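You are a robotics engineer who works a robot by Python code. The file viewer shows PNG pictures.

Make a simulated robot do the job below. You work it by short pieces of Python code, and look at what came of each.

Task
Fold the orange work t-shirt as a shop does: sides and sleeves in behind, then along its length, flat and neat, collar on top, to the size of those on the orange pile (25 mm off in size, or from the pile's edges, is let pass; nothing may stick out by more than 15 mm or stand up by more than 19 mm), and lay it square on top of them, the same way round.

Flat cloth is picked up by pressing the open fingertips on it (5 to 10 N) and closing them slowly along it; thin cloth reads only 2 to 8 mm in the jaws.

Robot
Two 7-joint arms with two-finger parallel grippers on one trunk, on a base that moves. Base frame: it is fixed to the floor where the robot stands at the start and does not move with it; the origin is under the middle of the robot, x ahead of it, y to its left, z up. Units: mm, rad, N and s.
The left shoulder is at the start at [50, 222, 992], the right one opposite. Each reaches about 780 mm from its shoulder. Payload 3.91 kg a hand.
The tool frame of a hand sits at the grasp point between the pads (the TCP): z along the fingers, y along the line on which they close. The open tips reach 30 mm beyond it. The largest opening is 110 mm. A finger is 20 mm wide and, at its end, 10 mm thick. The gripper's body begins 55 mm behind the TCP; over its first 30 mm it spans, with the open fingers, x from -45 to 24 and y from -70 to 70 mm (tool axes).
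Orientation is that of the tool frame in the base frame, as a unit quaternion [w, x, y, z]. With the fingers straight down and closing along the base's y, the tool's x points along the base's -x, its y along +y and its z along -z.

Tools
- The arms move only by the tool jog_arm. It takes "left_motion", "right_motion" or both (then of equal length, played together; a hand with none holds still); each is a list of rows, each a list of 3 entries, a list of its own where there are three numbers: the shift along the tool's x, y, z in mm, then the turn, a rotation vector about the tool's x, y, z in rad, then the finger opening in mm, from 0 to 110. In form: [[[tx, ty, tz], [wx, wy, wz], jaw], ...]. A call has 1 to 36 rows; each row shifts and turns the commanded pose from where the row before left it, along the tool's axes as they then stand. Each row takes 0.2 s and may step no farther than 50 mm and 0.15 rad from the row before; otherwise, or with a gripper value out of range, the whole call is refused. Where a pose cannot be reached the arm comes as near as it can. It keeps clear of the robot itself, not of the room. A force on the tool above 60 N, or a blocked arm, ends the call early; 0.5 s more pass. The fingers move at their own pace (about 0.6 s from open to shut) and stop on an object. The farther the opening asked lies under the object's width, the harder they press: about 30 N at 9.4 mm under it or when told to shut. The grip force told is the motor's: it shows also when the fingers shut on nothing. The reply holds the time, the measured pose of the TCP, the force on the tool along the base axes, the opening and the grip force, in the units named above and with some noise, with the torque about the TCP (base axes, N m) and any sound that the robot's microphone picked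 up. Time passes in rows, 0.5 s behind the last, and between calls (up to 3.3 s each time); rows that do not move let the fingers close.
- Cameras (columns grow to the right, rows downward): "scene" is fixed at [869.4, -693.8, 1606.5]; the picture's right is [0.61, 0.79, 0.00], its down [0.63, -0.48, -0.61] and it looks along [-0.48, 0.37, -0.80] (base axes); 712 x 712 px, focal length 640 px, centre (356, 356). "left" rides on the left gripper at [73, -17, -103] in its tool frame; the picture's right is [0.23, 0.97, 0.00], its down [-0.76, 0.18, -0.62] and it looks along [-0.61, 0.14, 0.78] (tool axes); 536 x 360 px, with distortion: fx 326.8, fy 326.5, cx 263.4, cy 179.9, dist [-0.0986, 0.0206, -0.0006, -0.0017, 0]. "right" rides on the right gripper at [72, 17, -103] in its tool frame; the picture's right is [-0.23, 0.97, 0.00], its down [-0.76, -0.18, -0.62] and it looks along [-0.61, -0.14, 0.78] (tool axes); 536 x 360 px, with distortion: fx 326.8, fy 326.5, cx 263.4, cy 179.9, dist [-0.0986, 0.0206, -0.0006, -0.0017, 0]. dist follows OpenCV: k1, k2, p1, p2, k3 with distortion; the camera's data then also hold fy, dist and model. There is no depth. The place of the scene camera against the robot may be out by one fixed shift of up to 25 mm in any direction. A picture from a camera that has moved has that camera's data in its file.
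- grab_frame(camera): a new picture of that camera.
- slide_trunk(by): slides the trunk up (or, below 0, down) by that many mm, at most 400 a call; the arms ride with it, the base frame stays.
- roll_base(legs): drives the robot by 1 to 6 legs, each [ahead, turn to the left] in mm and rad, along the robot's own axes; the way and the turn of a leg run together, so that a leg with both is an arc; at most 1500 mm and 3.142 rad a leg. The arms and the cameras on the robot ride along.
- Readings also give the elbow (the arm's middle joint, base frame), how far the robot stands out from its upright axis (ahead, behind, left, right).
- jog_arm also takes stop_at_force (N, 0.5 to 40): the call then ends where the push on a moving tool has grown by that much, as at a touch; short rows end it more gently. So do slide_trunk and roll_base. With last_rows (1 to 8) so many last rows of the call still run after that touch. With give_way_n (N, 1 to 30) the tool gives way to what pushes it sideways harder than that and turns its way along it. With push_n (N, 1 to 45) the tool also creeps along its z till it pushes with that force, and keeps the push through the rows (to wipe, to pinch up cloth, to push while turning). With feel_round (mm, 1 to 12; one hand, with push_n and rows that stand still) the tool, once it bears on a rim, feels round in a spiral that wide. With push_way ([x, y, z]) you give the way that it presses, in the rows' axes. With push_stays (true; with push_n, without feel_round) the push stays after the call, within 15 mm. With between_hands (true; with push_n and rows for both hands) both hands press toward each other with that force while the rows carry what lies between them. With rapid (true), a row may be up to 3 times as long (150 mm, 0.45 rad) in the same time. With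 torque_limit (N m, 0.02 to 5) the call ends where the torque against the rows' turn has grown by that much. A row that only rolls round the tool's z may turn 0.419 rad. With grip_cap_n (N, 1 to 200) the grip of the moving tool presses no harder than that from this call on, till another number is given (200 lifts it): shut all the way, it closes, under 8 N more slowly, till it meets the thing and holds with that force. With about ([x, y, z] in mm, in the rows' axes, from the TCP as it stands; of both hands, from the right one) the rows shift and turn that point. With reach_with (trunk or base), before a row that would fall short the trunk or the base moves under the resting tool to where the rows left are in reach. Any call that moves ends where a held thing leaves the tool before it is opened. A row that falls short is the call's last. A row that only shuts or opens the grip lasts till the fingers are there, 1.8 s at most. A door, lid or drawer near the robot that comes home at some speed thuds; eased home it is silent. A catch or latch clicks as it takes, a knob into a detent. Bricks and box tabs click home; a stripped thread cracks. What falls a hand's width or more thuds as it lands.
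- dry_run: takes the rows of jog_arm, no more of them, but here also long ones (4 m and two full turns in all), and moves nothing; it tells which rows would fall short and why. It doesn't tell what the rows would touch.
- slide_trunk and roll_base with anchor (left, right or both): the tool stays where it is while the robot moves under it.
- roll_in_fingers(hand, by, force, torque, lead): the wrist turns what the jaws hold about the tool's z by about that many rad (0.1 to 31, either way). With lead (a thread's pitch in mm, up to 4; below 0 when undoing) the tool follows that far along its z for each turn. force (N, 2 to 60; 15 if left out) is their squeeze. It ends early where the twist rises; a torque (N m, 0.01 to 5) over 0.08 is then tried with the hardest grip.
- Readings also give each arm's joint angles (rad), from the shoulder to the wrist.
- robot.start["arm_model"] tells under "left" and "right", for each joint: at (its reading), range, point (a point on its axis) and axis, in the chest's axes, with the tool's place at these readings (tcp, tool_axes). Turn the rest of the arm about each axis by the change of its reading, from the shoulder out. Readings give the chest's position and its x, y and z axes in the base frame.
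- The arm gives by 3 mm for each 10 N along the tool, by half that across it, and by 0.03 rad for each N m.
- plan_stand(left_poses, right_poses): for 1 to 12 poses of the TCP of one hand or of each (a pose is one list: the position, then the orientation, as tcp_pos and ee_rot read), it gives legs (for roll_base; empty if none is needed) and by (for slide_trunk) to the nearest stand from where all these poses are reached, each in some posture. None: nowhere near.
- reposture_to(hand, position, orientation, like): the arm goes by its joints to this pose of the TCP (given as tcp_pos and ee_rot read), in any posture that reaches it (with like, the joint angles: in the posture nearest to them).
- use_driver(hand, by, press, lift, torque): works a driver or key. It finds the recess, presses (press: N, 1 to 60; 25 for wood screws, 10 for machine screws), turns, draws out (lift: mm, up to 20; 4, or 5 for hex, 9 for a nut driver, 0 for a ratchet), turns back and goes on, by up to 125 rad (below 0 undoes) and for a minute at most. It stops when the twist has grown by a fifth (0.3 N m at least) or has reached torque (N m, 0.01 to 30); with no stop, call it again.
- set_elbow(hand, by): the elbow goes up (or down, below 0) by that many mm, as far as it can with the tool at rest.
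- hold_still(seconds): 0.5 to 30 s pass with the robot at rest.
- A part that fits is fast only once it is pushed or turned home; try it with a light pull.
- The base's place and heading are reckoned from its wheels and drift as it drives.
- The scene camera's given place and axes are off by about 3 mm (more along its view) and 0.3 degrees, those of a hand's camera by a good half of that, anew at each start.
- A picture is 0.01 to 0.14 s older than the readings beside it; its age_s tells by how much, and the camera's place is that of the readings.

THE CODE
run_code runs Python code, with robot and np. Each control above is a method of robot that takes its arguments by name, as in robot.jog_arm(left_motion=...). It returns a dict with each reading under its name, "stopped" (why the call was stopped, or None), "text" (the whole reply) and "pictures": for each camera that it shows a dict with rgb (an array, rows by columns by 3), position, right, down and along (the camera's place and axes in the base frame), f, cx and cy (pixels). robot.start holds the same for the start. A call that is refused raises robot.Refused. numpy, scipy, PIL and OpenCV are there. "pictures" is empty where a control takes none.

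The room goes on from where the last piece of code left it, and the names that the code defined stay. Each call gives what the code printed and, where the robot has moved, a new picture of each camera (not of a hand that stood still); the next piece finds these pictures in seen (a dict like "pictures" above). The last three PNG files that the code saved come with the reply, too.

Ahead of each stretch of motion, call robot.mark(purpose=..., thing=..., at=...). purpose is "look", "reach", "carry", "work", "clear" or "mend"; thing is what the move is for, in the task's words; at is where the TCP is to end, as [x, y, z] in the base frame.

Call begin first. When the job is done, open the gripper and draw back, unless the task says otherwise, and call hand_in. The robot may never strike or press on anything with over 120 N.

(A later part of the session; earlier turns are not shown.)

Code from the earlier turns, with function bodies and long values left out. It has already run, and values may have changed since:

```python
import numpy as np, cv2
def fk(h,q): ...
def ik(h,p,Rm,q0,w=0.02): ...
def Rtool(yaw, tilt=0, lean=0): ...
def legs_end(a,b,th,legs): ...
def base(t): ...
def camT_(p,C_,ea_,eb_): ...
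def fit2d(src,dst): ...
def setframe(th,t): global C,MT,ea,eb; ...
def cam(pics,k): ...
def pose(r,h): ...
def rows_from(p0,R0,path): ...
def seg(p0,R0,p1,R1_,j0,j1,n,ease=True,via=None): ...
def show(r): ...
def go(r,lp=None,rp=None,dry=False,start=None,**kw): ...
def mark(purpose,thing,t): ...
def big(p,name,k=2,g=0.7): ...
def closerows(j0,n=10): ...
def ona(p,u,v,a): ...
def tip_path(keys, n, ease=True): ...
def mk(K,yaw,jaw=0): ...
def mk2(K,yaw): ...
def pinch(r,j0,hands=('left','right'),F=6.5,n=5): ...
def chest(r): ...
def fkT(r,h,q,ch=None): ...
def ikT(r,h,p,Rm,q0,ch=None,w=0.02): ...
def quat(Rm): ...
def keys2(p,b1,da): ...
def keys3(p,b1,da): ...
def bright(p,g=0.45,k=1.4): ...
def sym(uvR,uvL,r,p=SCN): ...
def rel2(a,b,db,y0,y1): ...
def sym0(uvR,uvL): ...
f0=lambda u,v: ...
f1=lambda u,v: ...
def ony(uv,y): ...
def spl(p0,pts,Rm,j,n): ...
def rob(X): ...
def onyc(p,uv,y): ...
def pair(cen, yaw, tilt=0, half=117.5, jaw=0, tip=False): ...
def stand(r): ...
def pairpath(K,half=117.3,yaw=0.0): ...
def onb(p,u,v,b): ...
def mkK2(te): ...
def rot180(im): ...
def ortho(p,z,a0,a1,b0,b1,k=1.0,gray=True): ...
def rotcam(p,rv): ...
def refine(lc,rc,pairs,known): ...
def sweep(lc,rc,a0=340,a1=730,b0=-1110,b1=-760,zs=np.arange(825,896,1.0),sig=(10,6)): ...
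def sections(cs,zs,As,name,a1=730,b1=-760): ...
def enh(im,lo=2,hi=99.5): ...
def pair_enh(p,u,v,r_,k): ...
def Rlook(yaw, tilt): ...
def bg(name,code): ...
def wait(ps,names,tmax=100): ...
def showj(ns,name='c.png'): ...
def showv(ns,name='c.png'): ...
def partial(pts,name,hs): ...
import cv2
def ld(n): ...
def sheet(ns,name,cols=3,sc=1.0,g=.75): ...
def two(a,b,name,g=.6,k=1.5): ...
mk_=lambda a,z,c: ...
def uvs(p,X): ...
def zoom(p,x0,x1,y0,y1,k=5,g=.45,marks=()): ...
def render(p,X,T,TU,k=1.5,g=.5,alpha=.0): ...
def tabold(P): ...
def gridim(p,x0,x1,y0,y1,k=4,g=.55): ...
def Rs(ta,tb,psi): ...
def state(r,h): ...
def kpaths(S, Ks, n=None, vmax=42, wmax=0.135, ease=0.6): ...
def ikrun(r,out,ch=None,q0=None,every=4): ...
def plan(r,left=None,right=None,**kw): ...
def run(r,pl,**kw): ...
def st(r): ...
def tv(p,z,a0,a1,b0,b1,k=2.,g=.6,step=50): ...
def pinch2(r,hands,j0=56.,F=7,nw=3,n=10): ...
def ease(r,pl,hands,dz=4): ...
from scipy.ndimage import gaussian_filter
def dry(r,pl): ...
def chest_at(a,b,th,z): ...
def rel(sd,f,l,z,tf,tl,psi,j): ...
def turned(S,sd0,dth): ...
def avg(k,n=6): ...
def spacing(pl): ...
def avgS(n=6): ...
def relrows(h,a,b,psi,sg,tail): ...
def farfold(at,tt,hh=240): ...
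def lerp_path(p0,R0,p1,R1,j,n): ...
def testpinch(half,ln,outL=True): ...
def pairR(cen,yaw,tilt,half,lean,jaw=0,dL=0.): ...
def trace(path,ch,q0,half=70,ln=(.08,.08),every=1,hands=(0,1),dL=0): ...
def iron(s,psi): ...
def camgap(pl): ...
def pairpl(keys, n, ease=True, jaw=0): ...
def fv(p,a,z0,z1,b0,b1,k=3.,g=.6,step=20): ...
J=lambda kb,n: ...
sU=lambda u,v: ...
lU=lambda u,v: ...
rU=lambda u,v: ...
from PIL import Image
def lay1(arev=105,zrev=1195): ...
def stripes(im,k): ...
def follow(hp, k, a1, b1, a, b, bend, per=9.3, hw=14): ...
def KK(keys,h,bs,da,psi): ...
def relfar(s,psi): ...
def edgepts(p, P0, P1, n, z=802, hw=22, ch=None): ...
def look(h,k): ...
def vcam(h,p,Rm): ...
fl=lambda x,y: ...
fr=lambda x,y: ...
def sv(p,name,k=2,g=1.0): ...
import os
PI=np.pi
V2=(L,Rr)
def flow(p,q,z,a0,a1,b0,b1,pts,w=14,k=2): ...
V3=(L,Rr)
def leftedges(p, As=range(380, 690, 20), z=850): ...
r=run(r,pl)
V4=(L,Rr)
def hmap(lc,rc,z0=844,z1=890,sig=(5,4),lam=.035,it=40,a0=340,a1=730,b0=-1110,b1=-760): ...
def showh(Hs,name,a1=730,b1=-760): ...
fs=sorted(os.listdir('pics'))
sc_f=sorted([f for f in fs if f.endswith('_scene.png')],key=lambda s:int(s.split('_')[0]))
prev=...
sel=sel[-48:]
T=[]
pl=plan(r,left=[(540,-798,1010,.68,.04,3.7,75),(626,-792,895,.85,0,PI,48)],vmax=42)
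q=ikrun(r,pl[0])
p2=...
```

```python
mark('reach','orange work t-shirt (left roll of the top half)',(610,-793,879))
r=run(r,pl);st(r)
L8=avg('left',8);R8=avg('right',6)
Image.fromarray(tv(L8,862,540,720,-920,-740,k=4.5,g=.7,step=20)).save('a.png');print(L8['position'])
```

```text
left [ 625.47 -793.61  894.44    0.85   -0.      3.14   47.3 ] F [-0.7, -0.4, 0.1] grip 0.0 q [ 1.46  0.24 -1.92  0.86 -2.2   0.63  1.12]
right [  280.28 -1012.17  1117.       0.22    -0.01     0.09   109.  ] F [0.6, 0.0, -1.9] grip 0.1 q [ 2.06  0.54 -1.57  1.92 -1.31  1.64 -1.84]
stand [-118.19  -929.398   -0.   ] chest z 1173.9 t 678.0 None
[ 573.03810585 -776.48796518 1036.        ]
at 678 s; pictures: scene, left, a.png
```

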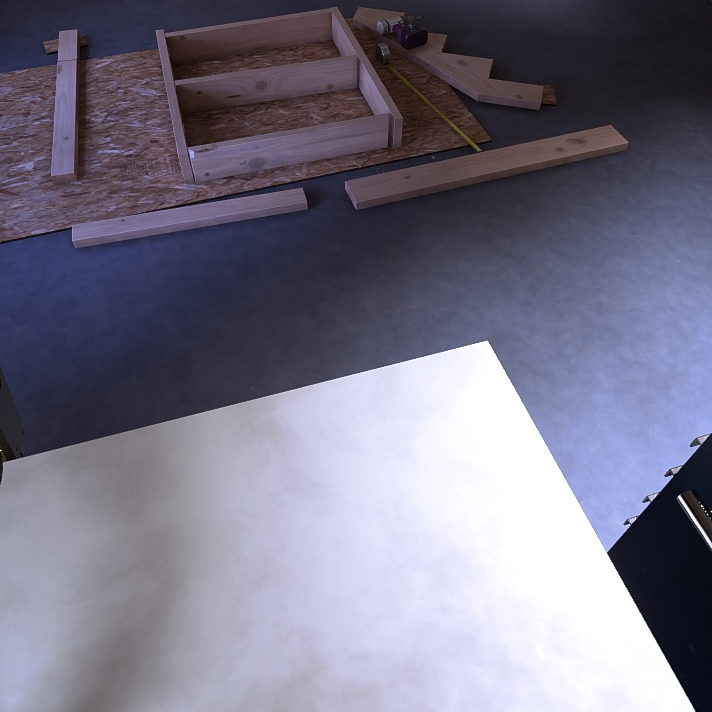

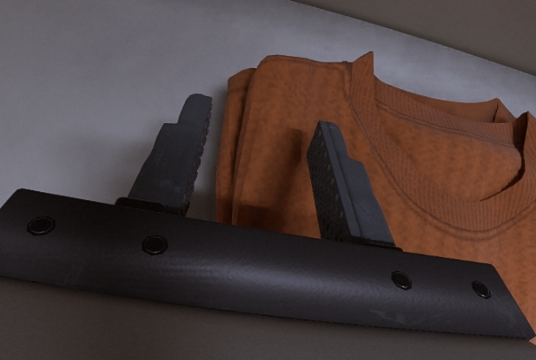

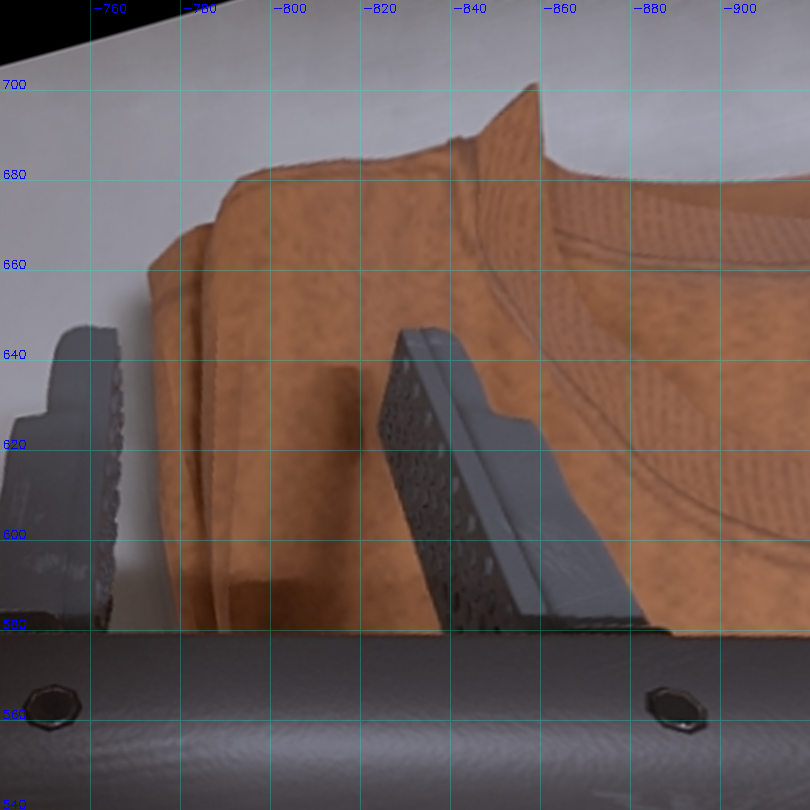

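```python
K=[(632,-795,858,.85,0,PI,48)]
pl=plan(r,left=K,vmax=12)
X=np.array(K[0],float);Rm=Rs(.85,0,PI)
for i,j in enumerate([42,36,30,24,18,12,6,0,0,0]):
    pl[0]['left'].append((np.array([632,-795-min(i,5)*.3,858.])-30*Rm[:,2],Rm,float(j)))
r=run(r,pl,grip_cap_n=12);st(r)
L9=avg('left',6);R9=avg('right',6)
Image.fromarray(tv(L9,858,560,700,-900,-740,k=5,g=.7,step=20)).save('a.png')
Image.fromarray(np.hstack([tv(p,860,330,730,-1110,-760,k=2,g=.7,step=20) for p in(R8,R9)])).save('b.png')
FP=[(468,-895,20),(465,-975,20),(548,-972,20),(425,-1010,20),(600,-935,20),(672,-870,20),(668,-1000,20)]
flow(R8,R9,860,300,760,-1140,-730,FP)
```

```text
left [ 632.41 -796.15  858.62    0.86   -0.01    3.14    3.8 ] F [-1.8, 0.3, 0.4] grip 12.5 q [ 1.37  0.16 -1.91  0.68 -2.2   0.54  1.08]
right [  280.22 -1012.29  1116.9      0.22    -0.01     0.09   109.  ] F [0.6, -0.1, -1.9] grip 0.1 q [ 2.06  0.54 -1.57  1.92 -1.31  1.64 -1.84]
stand [-118.19  -929.398   -0.   ] chest z 1173.9 t 682.9 None
(468,-895): da 2.0 db 5.5  c 0.95
(465,-975): da 2.0 db 3.5  c 0.99
(548,-972): da 4.5 db 11.5  c 0.98
(425,-1010): da 1.5 db 1.5  c 0.94
(600,-935): da 4.0 db 13.5  c 0.82
(672,-870): da 6.5 db 11.5  c 0.93
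(668,-1000): da 1.5 db 8.5  c 0.93
at 683 s; pictures: scene, left, a.png, b.png
```

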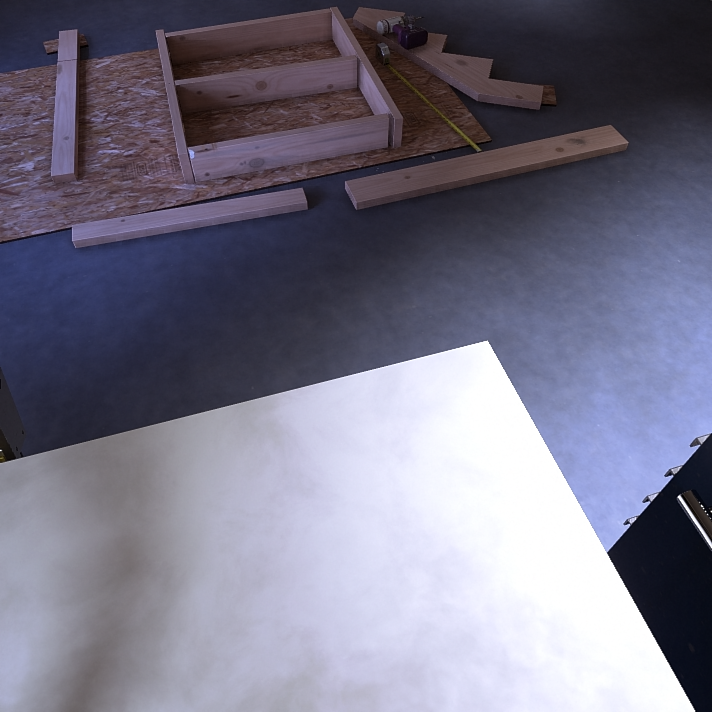

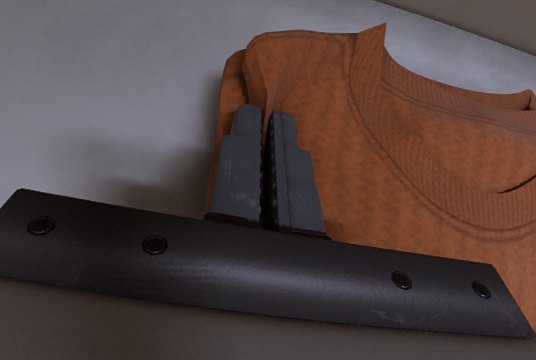

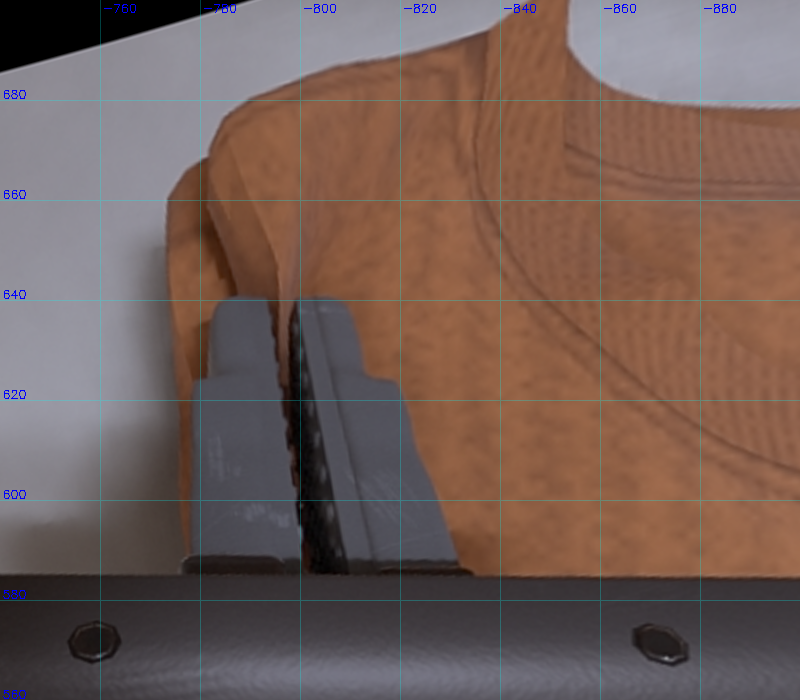

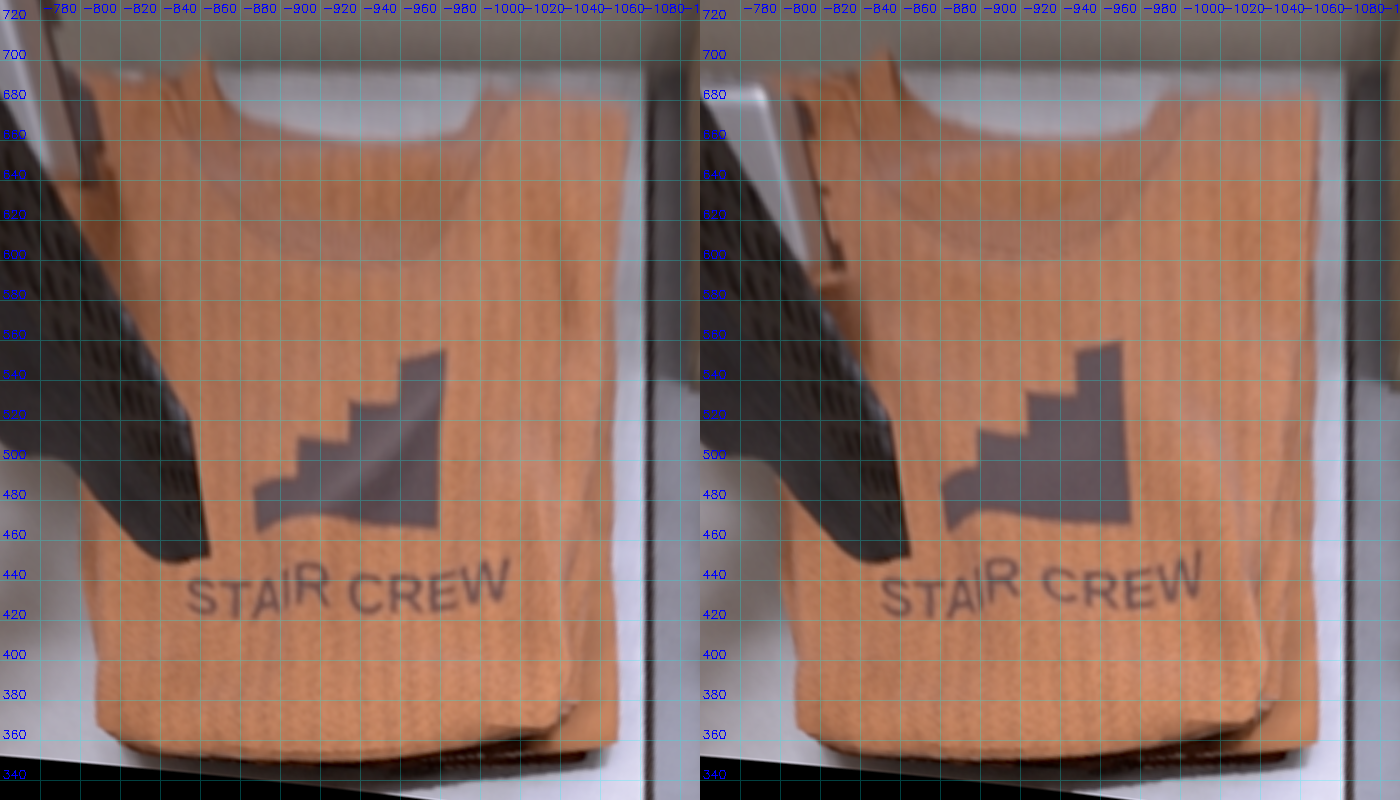

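```python
mark('work','orange work t-shirt (square the top half over the hem half)',(606,-784,881))
s=state(r,'left');K=[(629,-784,861,.85,0,PI,0)]
p2=kpaths({'left':s},{'left':K},n=5,ease=.3)
r=run(r,(p2,{'left':K}));st(r)
L10=avg('left',6);R10=avg('right',6)
Image.fromarray(tv(L10,858,560,700,-900,-740,k=5,g=.7,step=20)).save('a.png')
Image.fromarray(np.hstack([tv(p,860,330,730,-1110,-760,k=2,g=.7,step=20) for p in(R9,R10)])).save('b.png')
FP=[(470,-890,20),(467,-972,20),(552,-960,20),(426,-1008,20),(604,-922,20),(678,-859,20),(669,-992,20)]
flow(R9,R10,860,300,760,-1140,-730,FP)
```

```text
left [ 628.38 -784.39  860.92    0.85    0.01    3.15    3.8 ] F [-1.3, 0.0, 1.2] grip 12.3 q [ 1.39  0.21 -1.92  0.74 -2.23  0.56  1.11]
right [  280.25 -1012.39  1116.9      0.22    -0.01     0.09   109.  ] F [0.5, -0.1, -1.9] grip 0.0 q [ 2.06  0.54 -1.57  1.92 -1.31  1.64 -1.84]
stand [-118.19  -929.398   -0.   ] chest z 1173.9 t 684.3 None
(470,-890): da 2.0 db 4.5  c 0.97
(467,-972): da 3.0 db 5.5  c 0.99
(552,-960): da 11.5 db 10.5  c 0.98
(426,-1008): da 5.0 db 5.0  c 0.89
(604,-922): da 0.0 db 11.5  c 0.89
(678,-859): da 1.0 db 14.0  c 0.99
(669,-992): da 1.0 db 12.5  c 0.87
at 686 s; pictures: scene, left, a.png, b.png
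```

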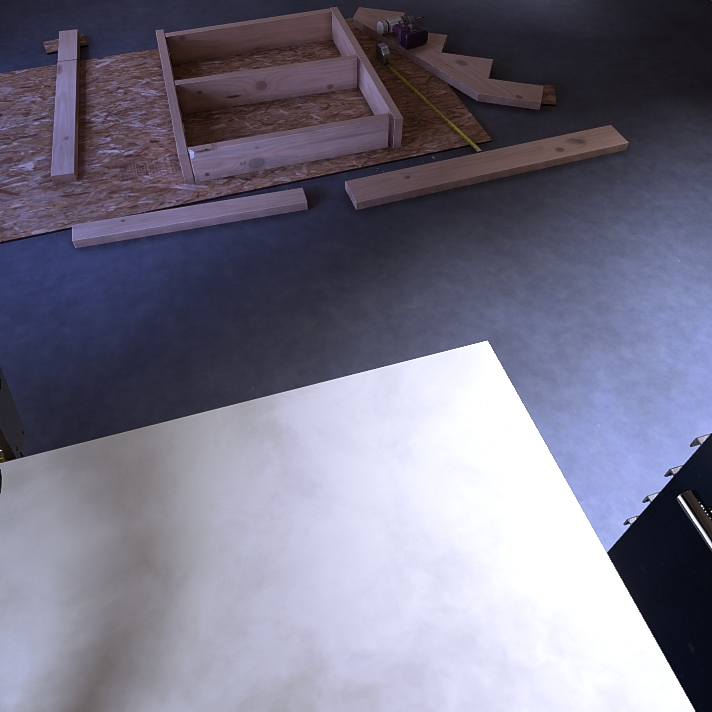

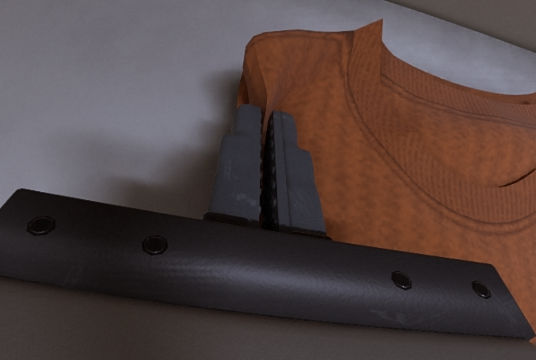

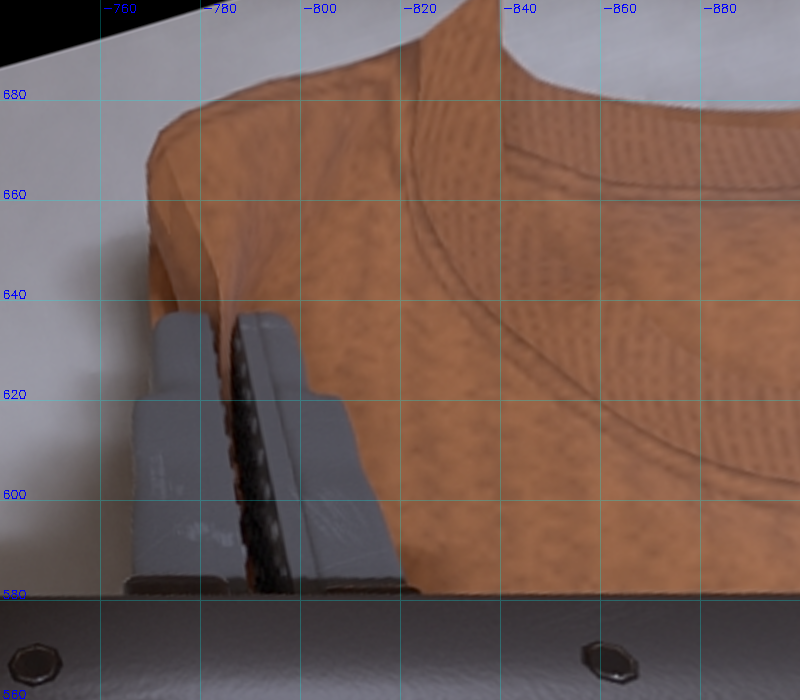

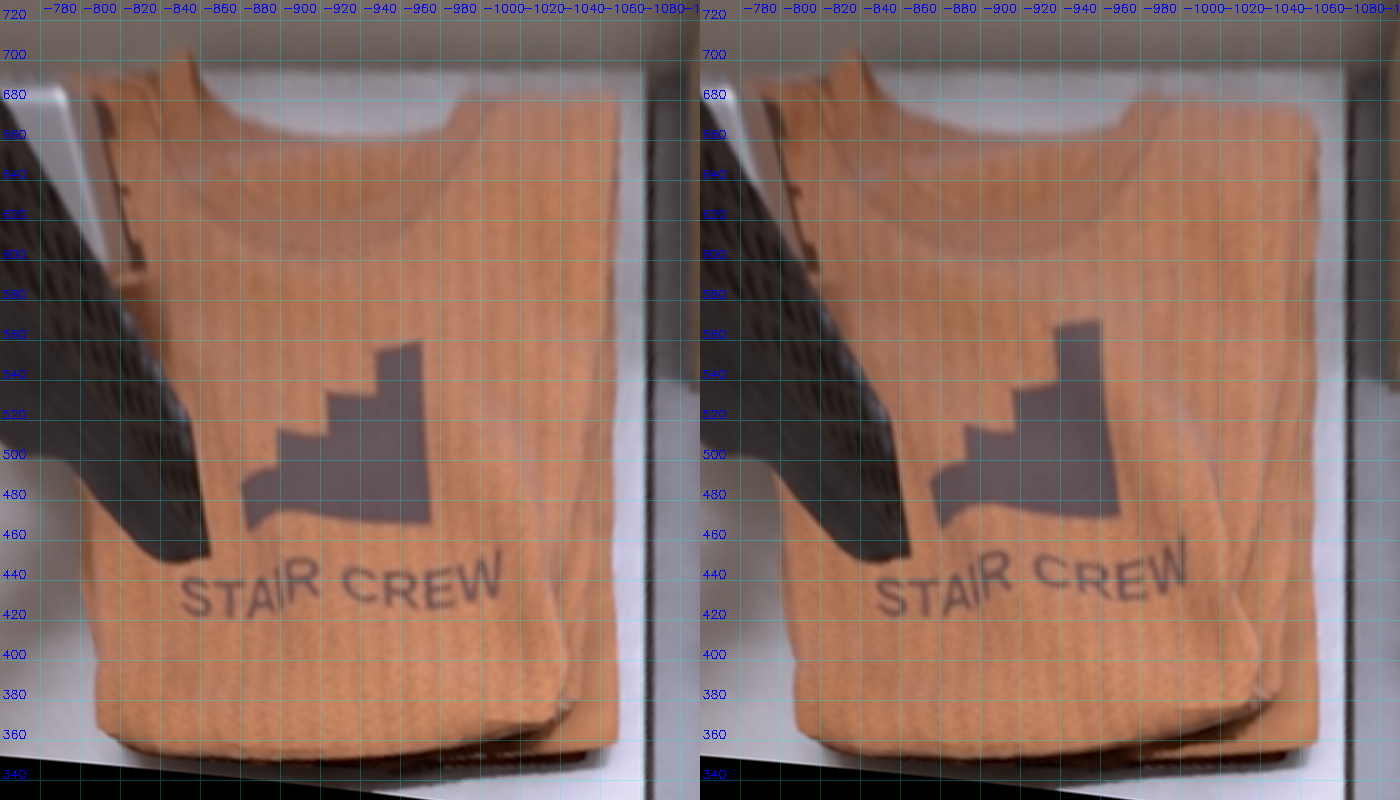

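```python
def psi_level(ta,tb,p0):
    from scipy.optimize import brentq
    return brentq(lambda p:Rs(ta,tb,p)[0,1],p0-.6,p0+.6)
s=state(r,'left')
out=[]
Rm=Rs(.85,0,PI)
for b_,z_,j in[(-787,861,0),(-790,861,0),(-794,861,10),(-798,862,18),(-801,864,24),(-801,872,28),(-797,885,30),(-790,897,30)]:
    out.append((np.array([630,b_,z_],float)-30*Rm[:,2],Rm,float(j)))
mark('mend','orange work t-shirt (ease the top half back and let go)',(608,-790,917))
r=run(r,({'left':out},{'left':[(630,-790,897,.85,0,PI,30)]}));st(r)
L11=avg('left',6);R11=avg('right',6)
Image.fromarray(tv(L11,858,560,720,-900,-740,k=5,g=.7,step=20)).save('a.png')
Image.fromarray(np.hstack([tv(p,860,330,730,-1110,-760,k=2,g=.7,step=20) for p in(R10,R11)])).save('b.png')
pl=plan(r,right=[(400,-1035,1050,.3,0,1.6,85),(500,-1045,960,.55,0,PI,60)],vmax=42);ikrun(r,pl[0])
pk=np.array([[560,-1060,860],[660,-1065,865],[450,-1035,870],[380,-1040,860],[560,-960,870]],float);look('right',(500,-1045,960,.55,0,PI,60));look('right',(470,-1040,990,.7,0,PI,70))
```

```text
left [ 629.95 -790.    897.25    0.85   -0.      3.13   28.4 ] F [-0.3, 1.2, -0.4] grip 0.0 q [ 1.47  0.24 -1.93  0.83 -2.16  0.61  1.08]
right [  280.19 -1012.2   1116.9      0.22    -0.01     0.09   109.  ] F [0.5, -0.2, -1.7] grip 0.0 q [ 2.06  0.54 -1.57  1.92 -1.31  1.64 -1.84]
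stand [-118.19  -929.398   -0.   ] chest z 1173.8 t 687.6 None
right 30 rows, worst err 161.7 end q [ 2.06  0.21 -2.55  1.76 -2.84  0.53 -2.98] min elbow 1.76 j5 -2.84..-1.32 j7 -2.98..-1.90
right (500, -1045, 960, 0.55, 0, 3.141592653589793, 60) cam [  492. -1063.  1112.] [[281, 47], [261, -89], [276, 198], [299, 278], [152, 75]]
right (470, -1040, 990, 0.7, 0, 3.141592653589793, 70) cam [  440. -1058.  1139.] [[288, 48], [272, -59], [282, 177], [303, 257], [176, 70]]
at 688 s; pictures: scene, left, a.png, b.png
```

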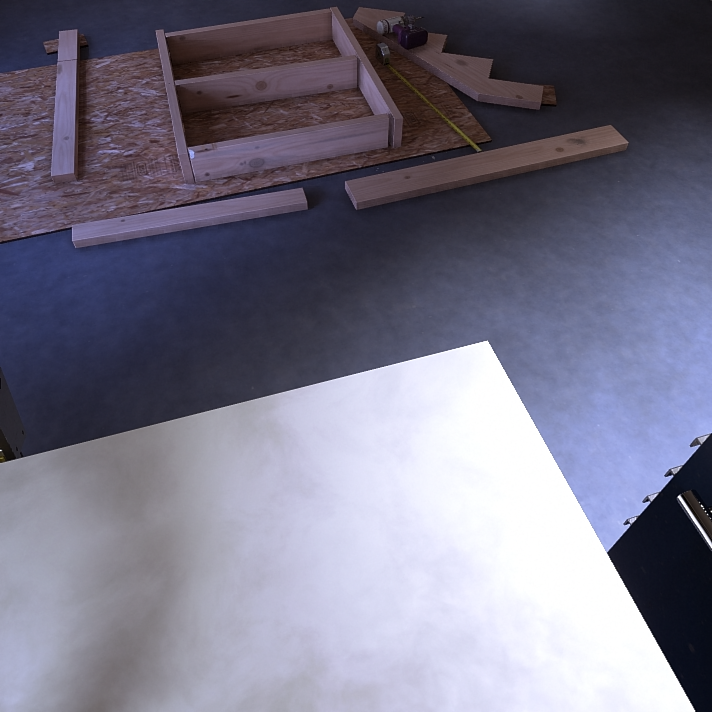

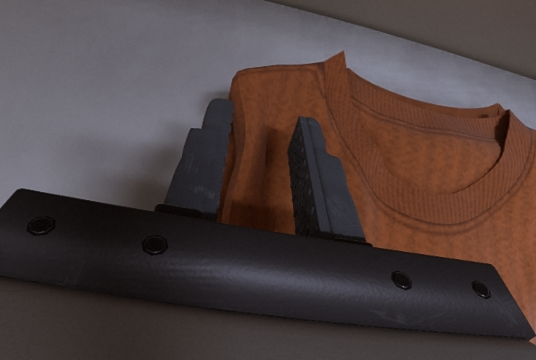

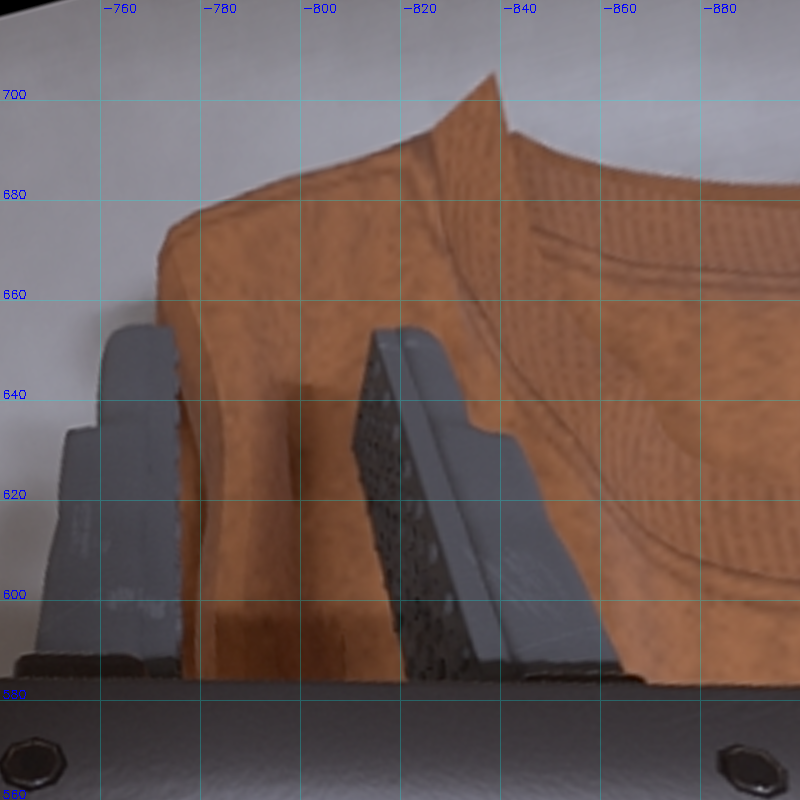

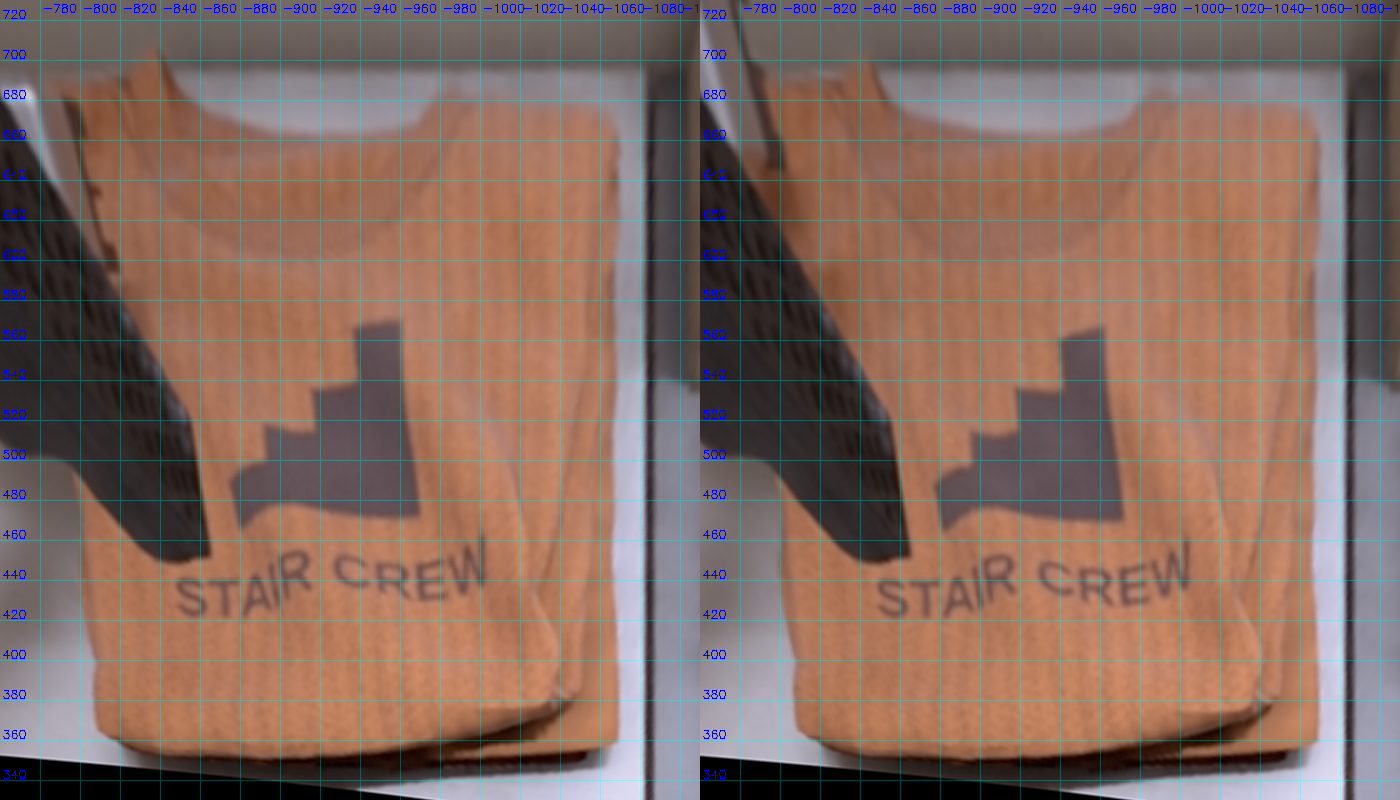

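```python
psiL=psi_level(.8,-.25,PI);print(psiL)
pl=plan(r,left=[(622,-765,905,.82,-.12,(PI+psiL)/2,12),(612,-742,895,.8,-.25,psiL,0)],right=[(400,-1030,1070,.45,0,-1.6,90),(500,-1040,1000,.7,0,-PI,70)],vmax=42)
ikrun(r,pl[0]);dry(r,pl)
look('right',(500,-1040,1000,.7,0,-PI,70))
```

```text
3.275796424107421
left 32 rows, worst err 0.0 end q [ 1.43  0.49 -1.8   0.96 -1.8   0.44  0.82] min elbow 0.83 j5 -2.16..-1.80 j7 0.82..1.08
right 32 rows, worst err 0.0 end q [ 1.66  0.51 -1.72  1.59 -2.15  1.17  1.24] min elbow 1.59 j5 -2.15..-1.32 j7 -1.80..1.24
every row is in reach
right (500, -1040, 1000, 0.7, 0, -3.141592653589793, 70) cam [  470. -1058.  1149.] [[295, 84], [280, -22], [289, 212], [309, 288], [186, 105]]
at 688 s; pictures: scene
```

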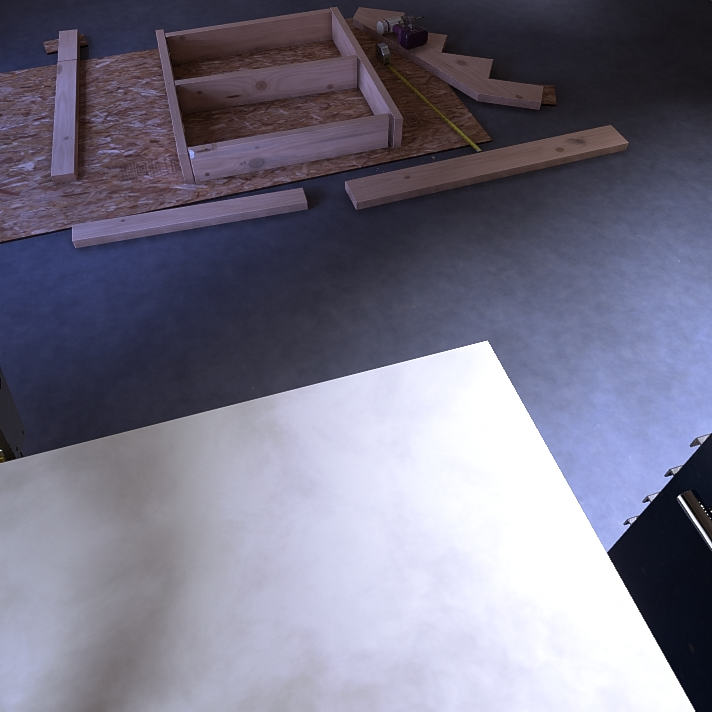

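```python
pl=plan(r,left=[(622,-765,905,.82,-.12,(PI+psiL)/2,12),(612,-742,895,.8,-.25,psiL,0)],right=[(380,-1030,1095,.5,0,-1.6,100),(465,-1040,1065,.8,0,-PI,90)],vmax=42,wmax=.145)
look('right',(465,-1040,1065,.8,0,-PI,90));ikrun(r,pl[0])
mark('reach','orange work t-shirt (right roll of the top half)',(540,-1045,885))
r=run(r,pl);st(r)
L12=avg('left',8);R12=avg('right',8)
Image.fromarray(tv(R12,860,370,730,-1110,-850,k=3,g=.7,step=20)).save('a.png')
sv(L12,'b.png',2.5,.7);print(L12['position'],R12['position'])
```

```text
right (465, -1040, 1065, 0.8, 0, -3.141592653589793, 90) cam [  420. -1058.  1210.] [[296, 92], [285, 10], [291, 192], [307, 257], [208, 108]]
left 30 rows, worst err 0.0 end q [ 1.43  0.49 -1.8   0.96 -1.8   0.44  0.82] min elbow 0.83 j5 -2.16..-1.80 j7 0.82..1.08
right 30 rows, worst err 0.0 end q [ 1.78  0.59 -1.68  1.81 -2.18  1.29  1.34] min elbow 1.81 j5 -2.18..-1.32 j7 -1.80..1.34
left [ 612.13 -741.18  894.59    0.8    -0.25    3.28    0.  ] F [0.3, -0.3, -0.4] grip 22.8 q [ 1.42  0.49 -1.79  0.96 -1.81  0.45  0.83]
right [  466.02 -1039.41  1064.62     0.8      0.      -3.14    91.1 ] F [-1.0, 1.6, -0.2] grip 0.0 q [ 1.81  0.59 -1.72  1.81 -2.16  1.26  1.36]
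stand [-118.19  -929.398   -0.   ] chest z 1173.2 t 694.1 None
[ 568.02006626 -679.29028373 1026.3       ] [  421.70457867 -1057.01027009  1210.2       ]
at 694 s; pictures: scene, right, left, a.png, b.png
```

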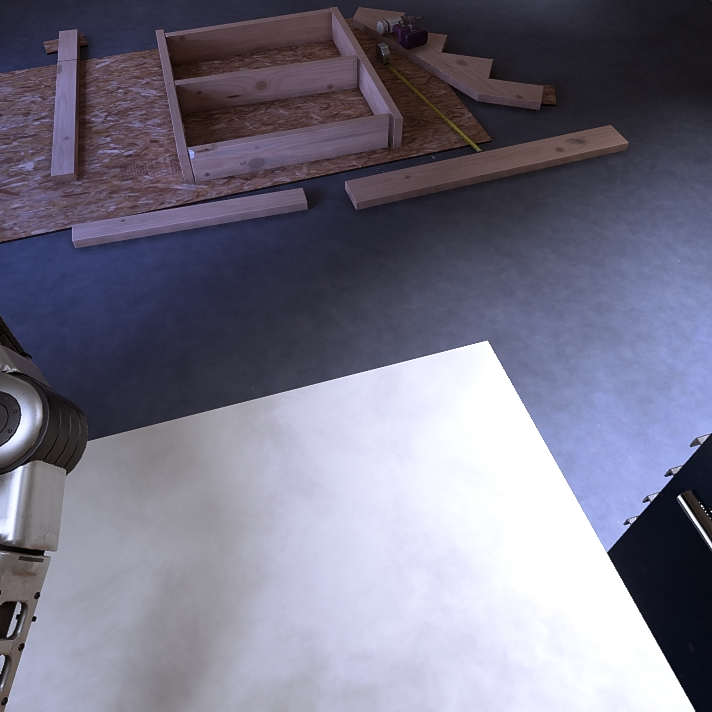

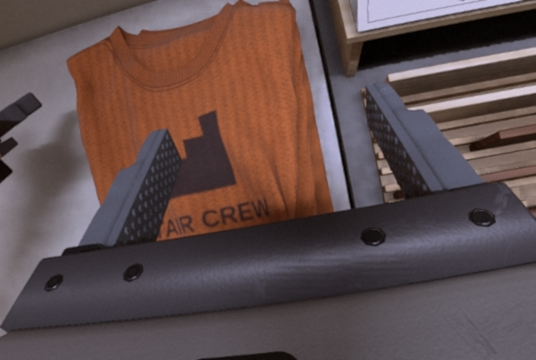

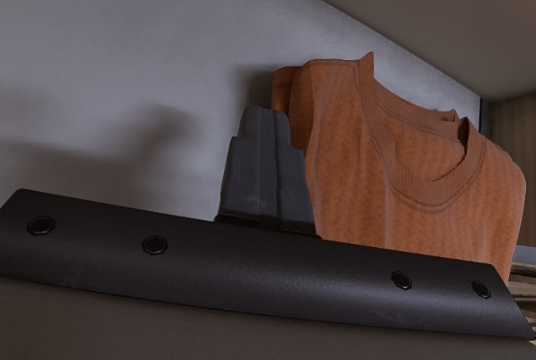

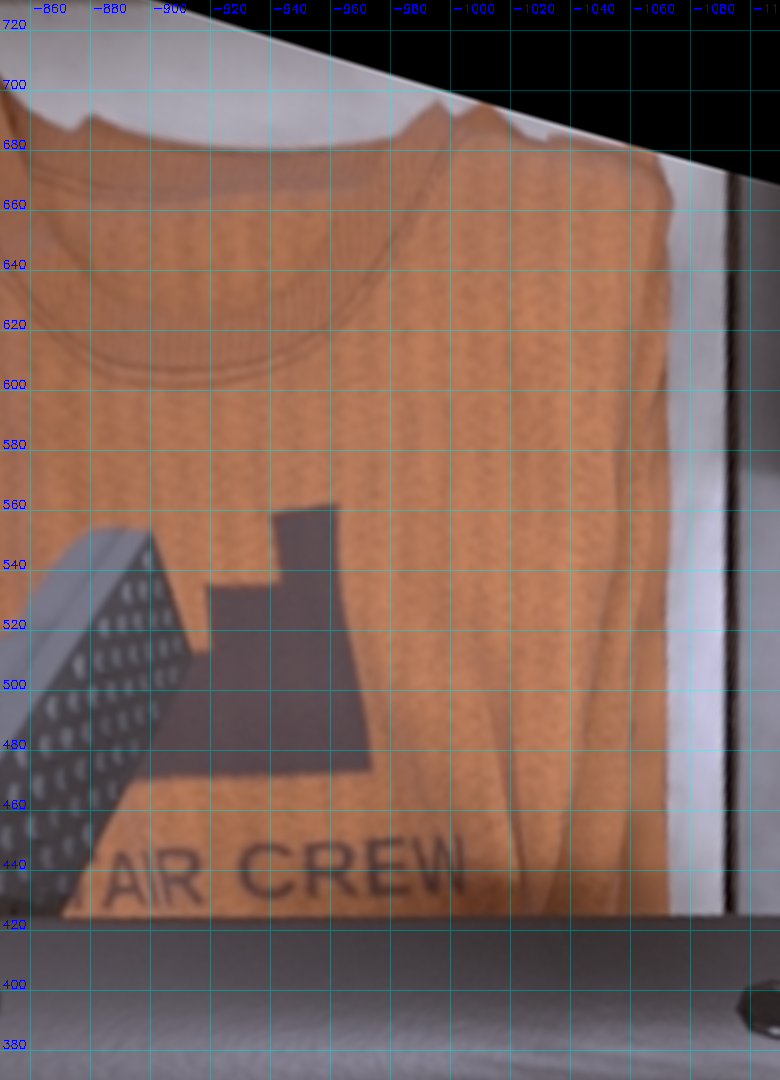

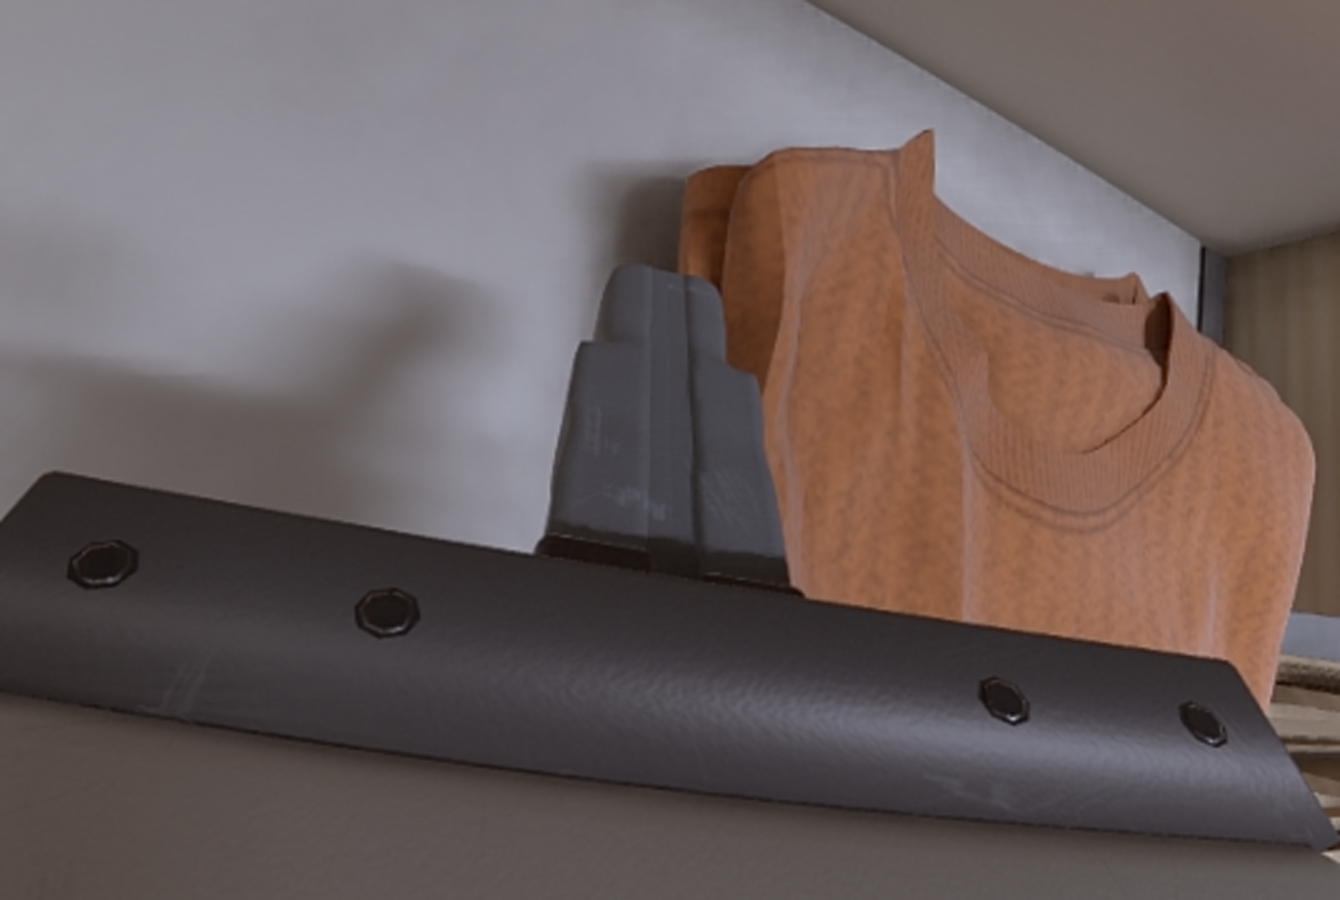

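```python
def enh(p,z,a0,a1,b0,b1,k=5,step=20,gain=5):
    im=ortho(p,z,a0,a1,b0,b1,k);g=np.log(np.maximum(im@[.5,.4,.1],0)+5);g=gaussian_filter(g,(k*1.2,k*.25));hp=g-gaussian_filter(g,k*8)
    o=np.clip(128+hp*gain*128,0,255).astype(np.uint8);o=np.dstack([o]*3).copy()
    for a_ in range(int(np.ceil(a0/step)*step),int(a1),step): y=int((a1-a_)*k);cv2.line(o,(0,y),(8,y),(0,255,255),1);cv2.putText(o,str(a_),(10,y+4),0,.4,(255,255,0))
    for b_ in range(int(np.ceil(b0/step)*step),int(b1),step): x=int((b1-b_)*k);cv2.line(o,(x,0),(x,10),(0,255,255),1);cv2.putText(o,str(b_),(x-22,24),0,.4,(255,255,0))
    return o
Image.fromarray(np.hstack([enh(R12,855,345,705,-1100,-985,k=3),enh(R11,855,345,705,-1100,-985,k=3),enh(V4[1],855,345,705,-1100,-985,k=3),enh(V3[1],855,345,705,-1100,-985,k=3),enh(V2[1],855,345,705,-1100,-985,k=3)])).save('a.png')
im=np.clip(255*(R12['rgb']/200.)**.8,0,255).astype(np.uint8)[0:225,225:345]
Image.fromarray(cv2.resize(im,None,fx=5,fy=5,interpolation=cv2.INTER_CUBIC)).save('b.png')
```

```text
at 694 s; pictures: a.png, b.png
```

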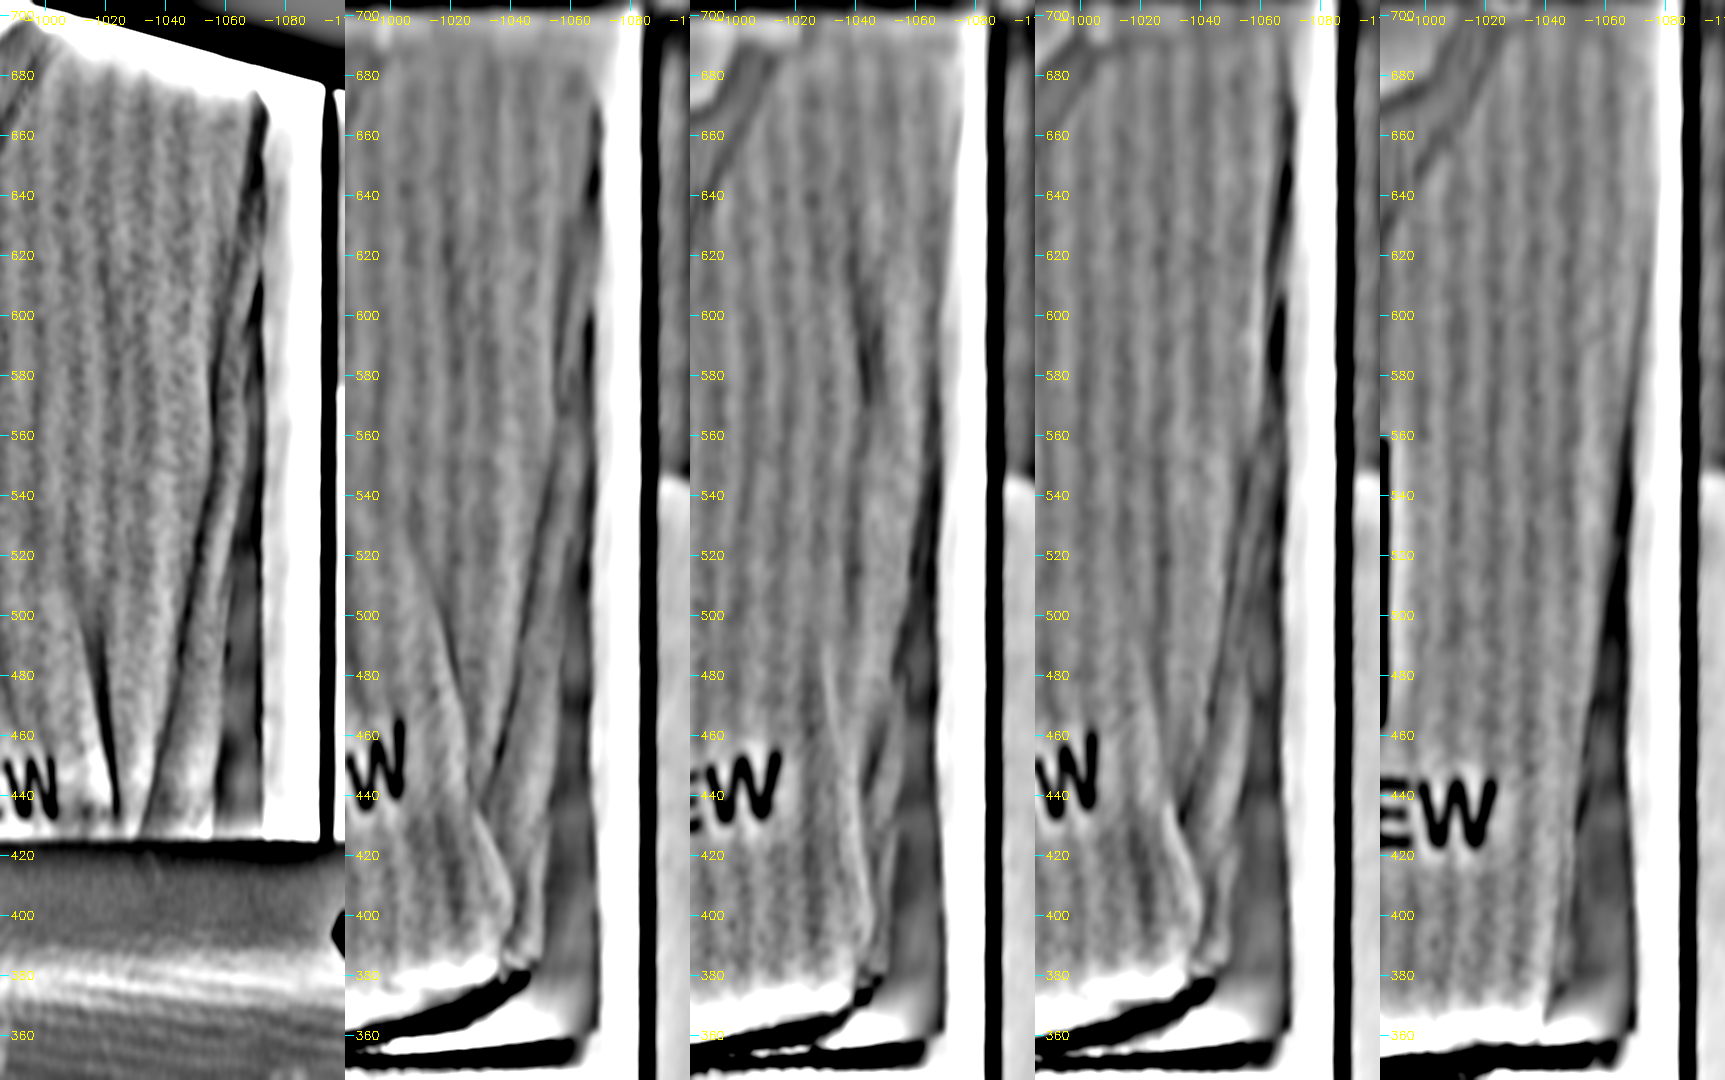

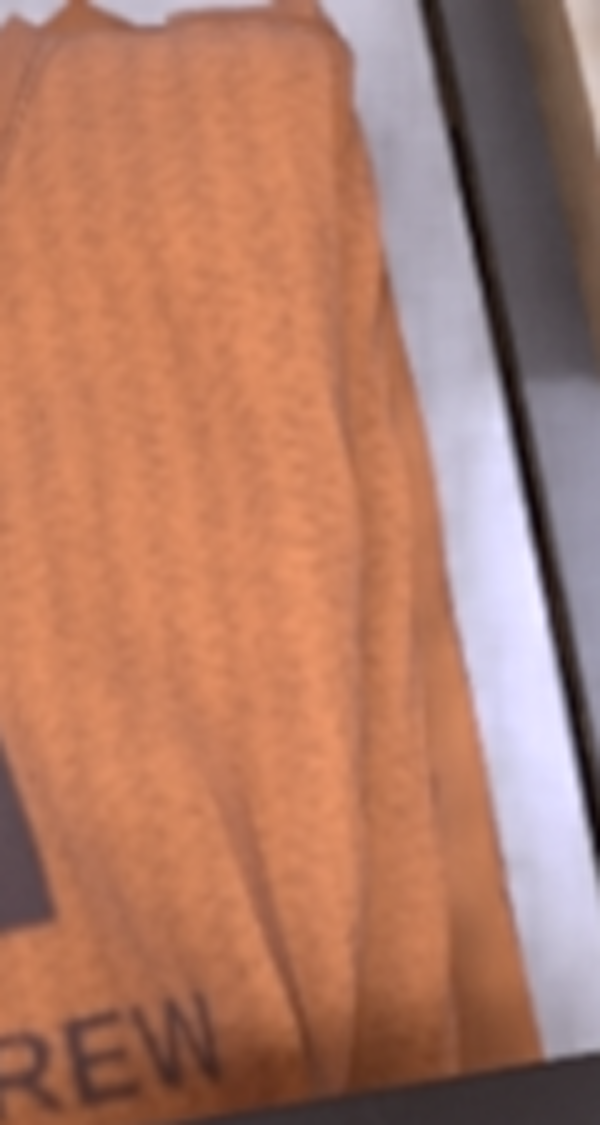

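```python
psiL=psi_level(.85,-.25,PI)
Rm=Rs(.85,-.25,psiL);print(psiL,np.round(Rm,2))
T=np.array([652,-784,843.])
for nm,v in dict(tipRlow=(-10,-10,0),tipRlow2=(-10,10,0),tipRhi=(10,10,0),step=(-10,17,-20),body=(-45,70,-85),body2=(-45,-70,-85)).items():
    print(nm,np.round(T+Rm@np.array(v,float)))
ch=chest_at(stand(r),1075) if False else None
```

```text
3.290797402208844 [[ 0.67  0.    0.74]
 [ 0.24 -0.95 -0.22]
 [ 0.7   0.33 -0.63]]
tipRlow [ 645. -777.  833.]
tipRlow2 [ 645. -796.  839.]
tipRhi [ 659. -791.  853.]
step [ 630. -798.  854.]
body [ 559. -843.  888.]
body2 [ 559. -710.  842.]
at 694 s; pictures: none, as the robot has not moved
```

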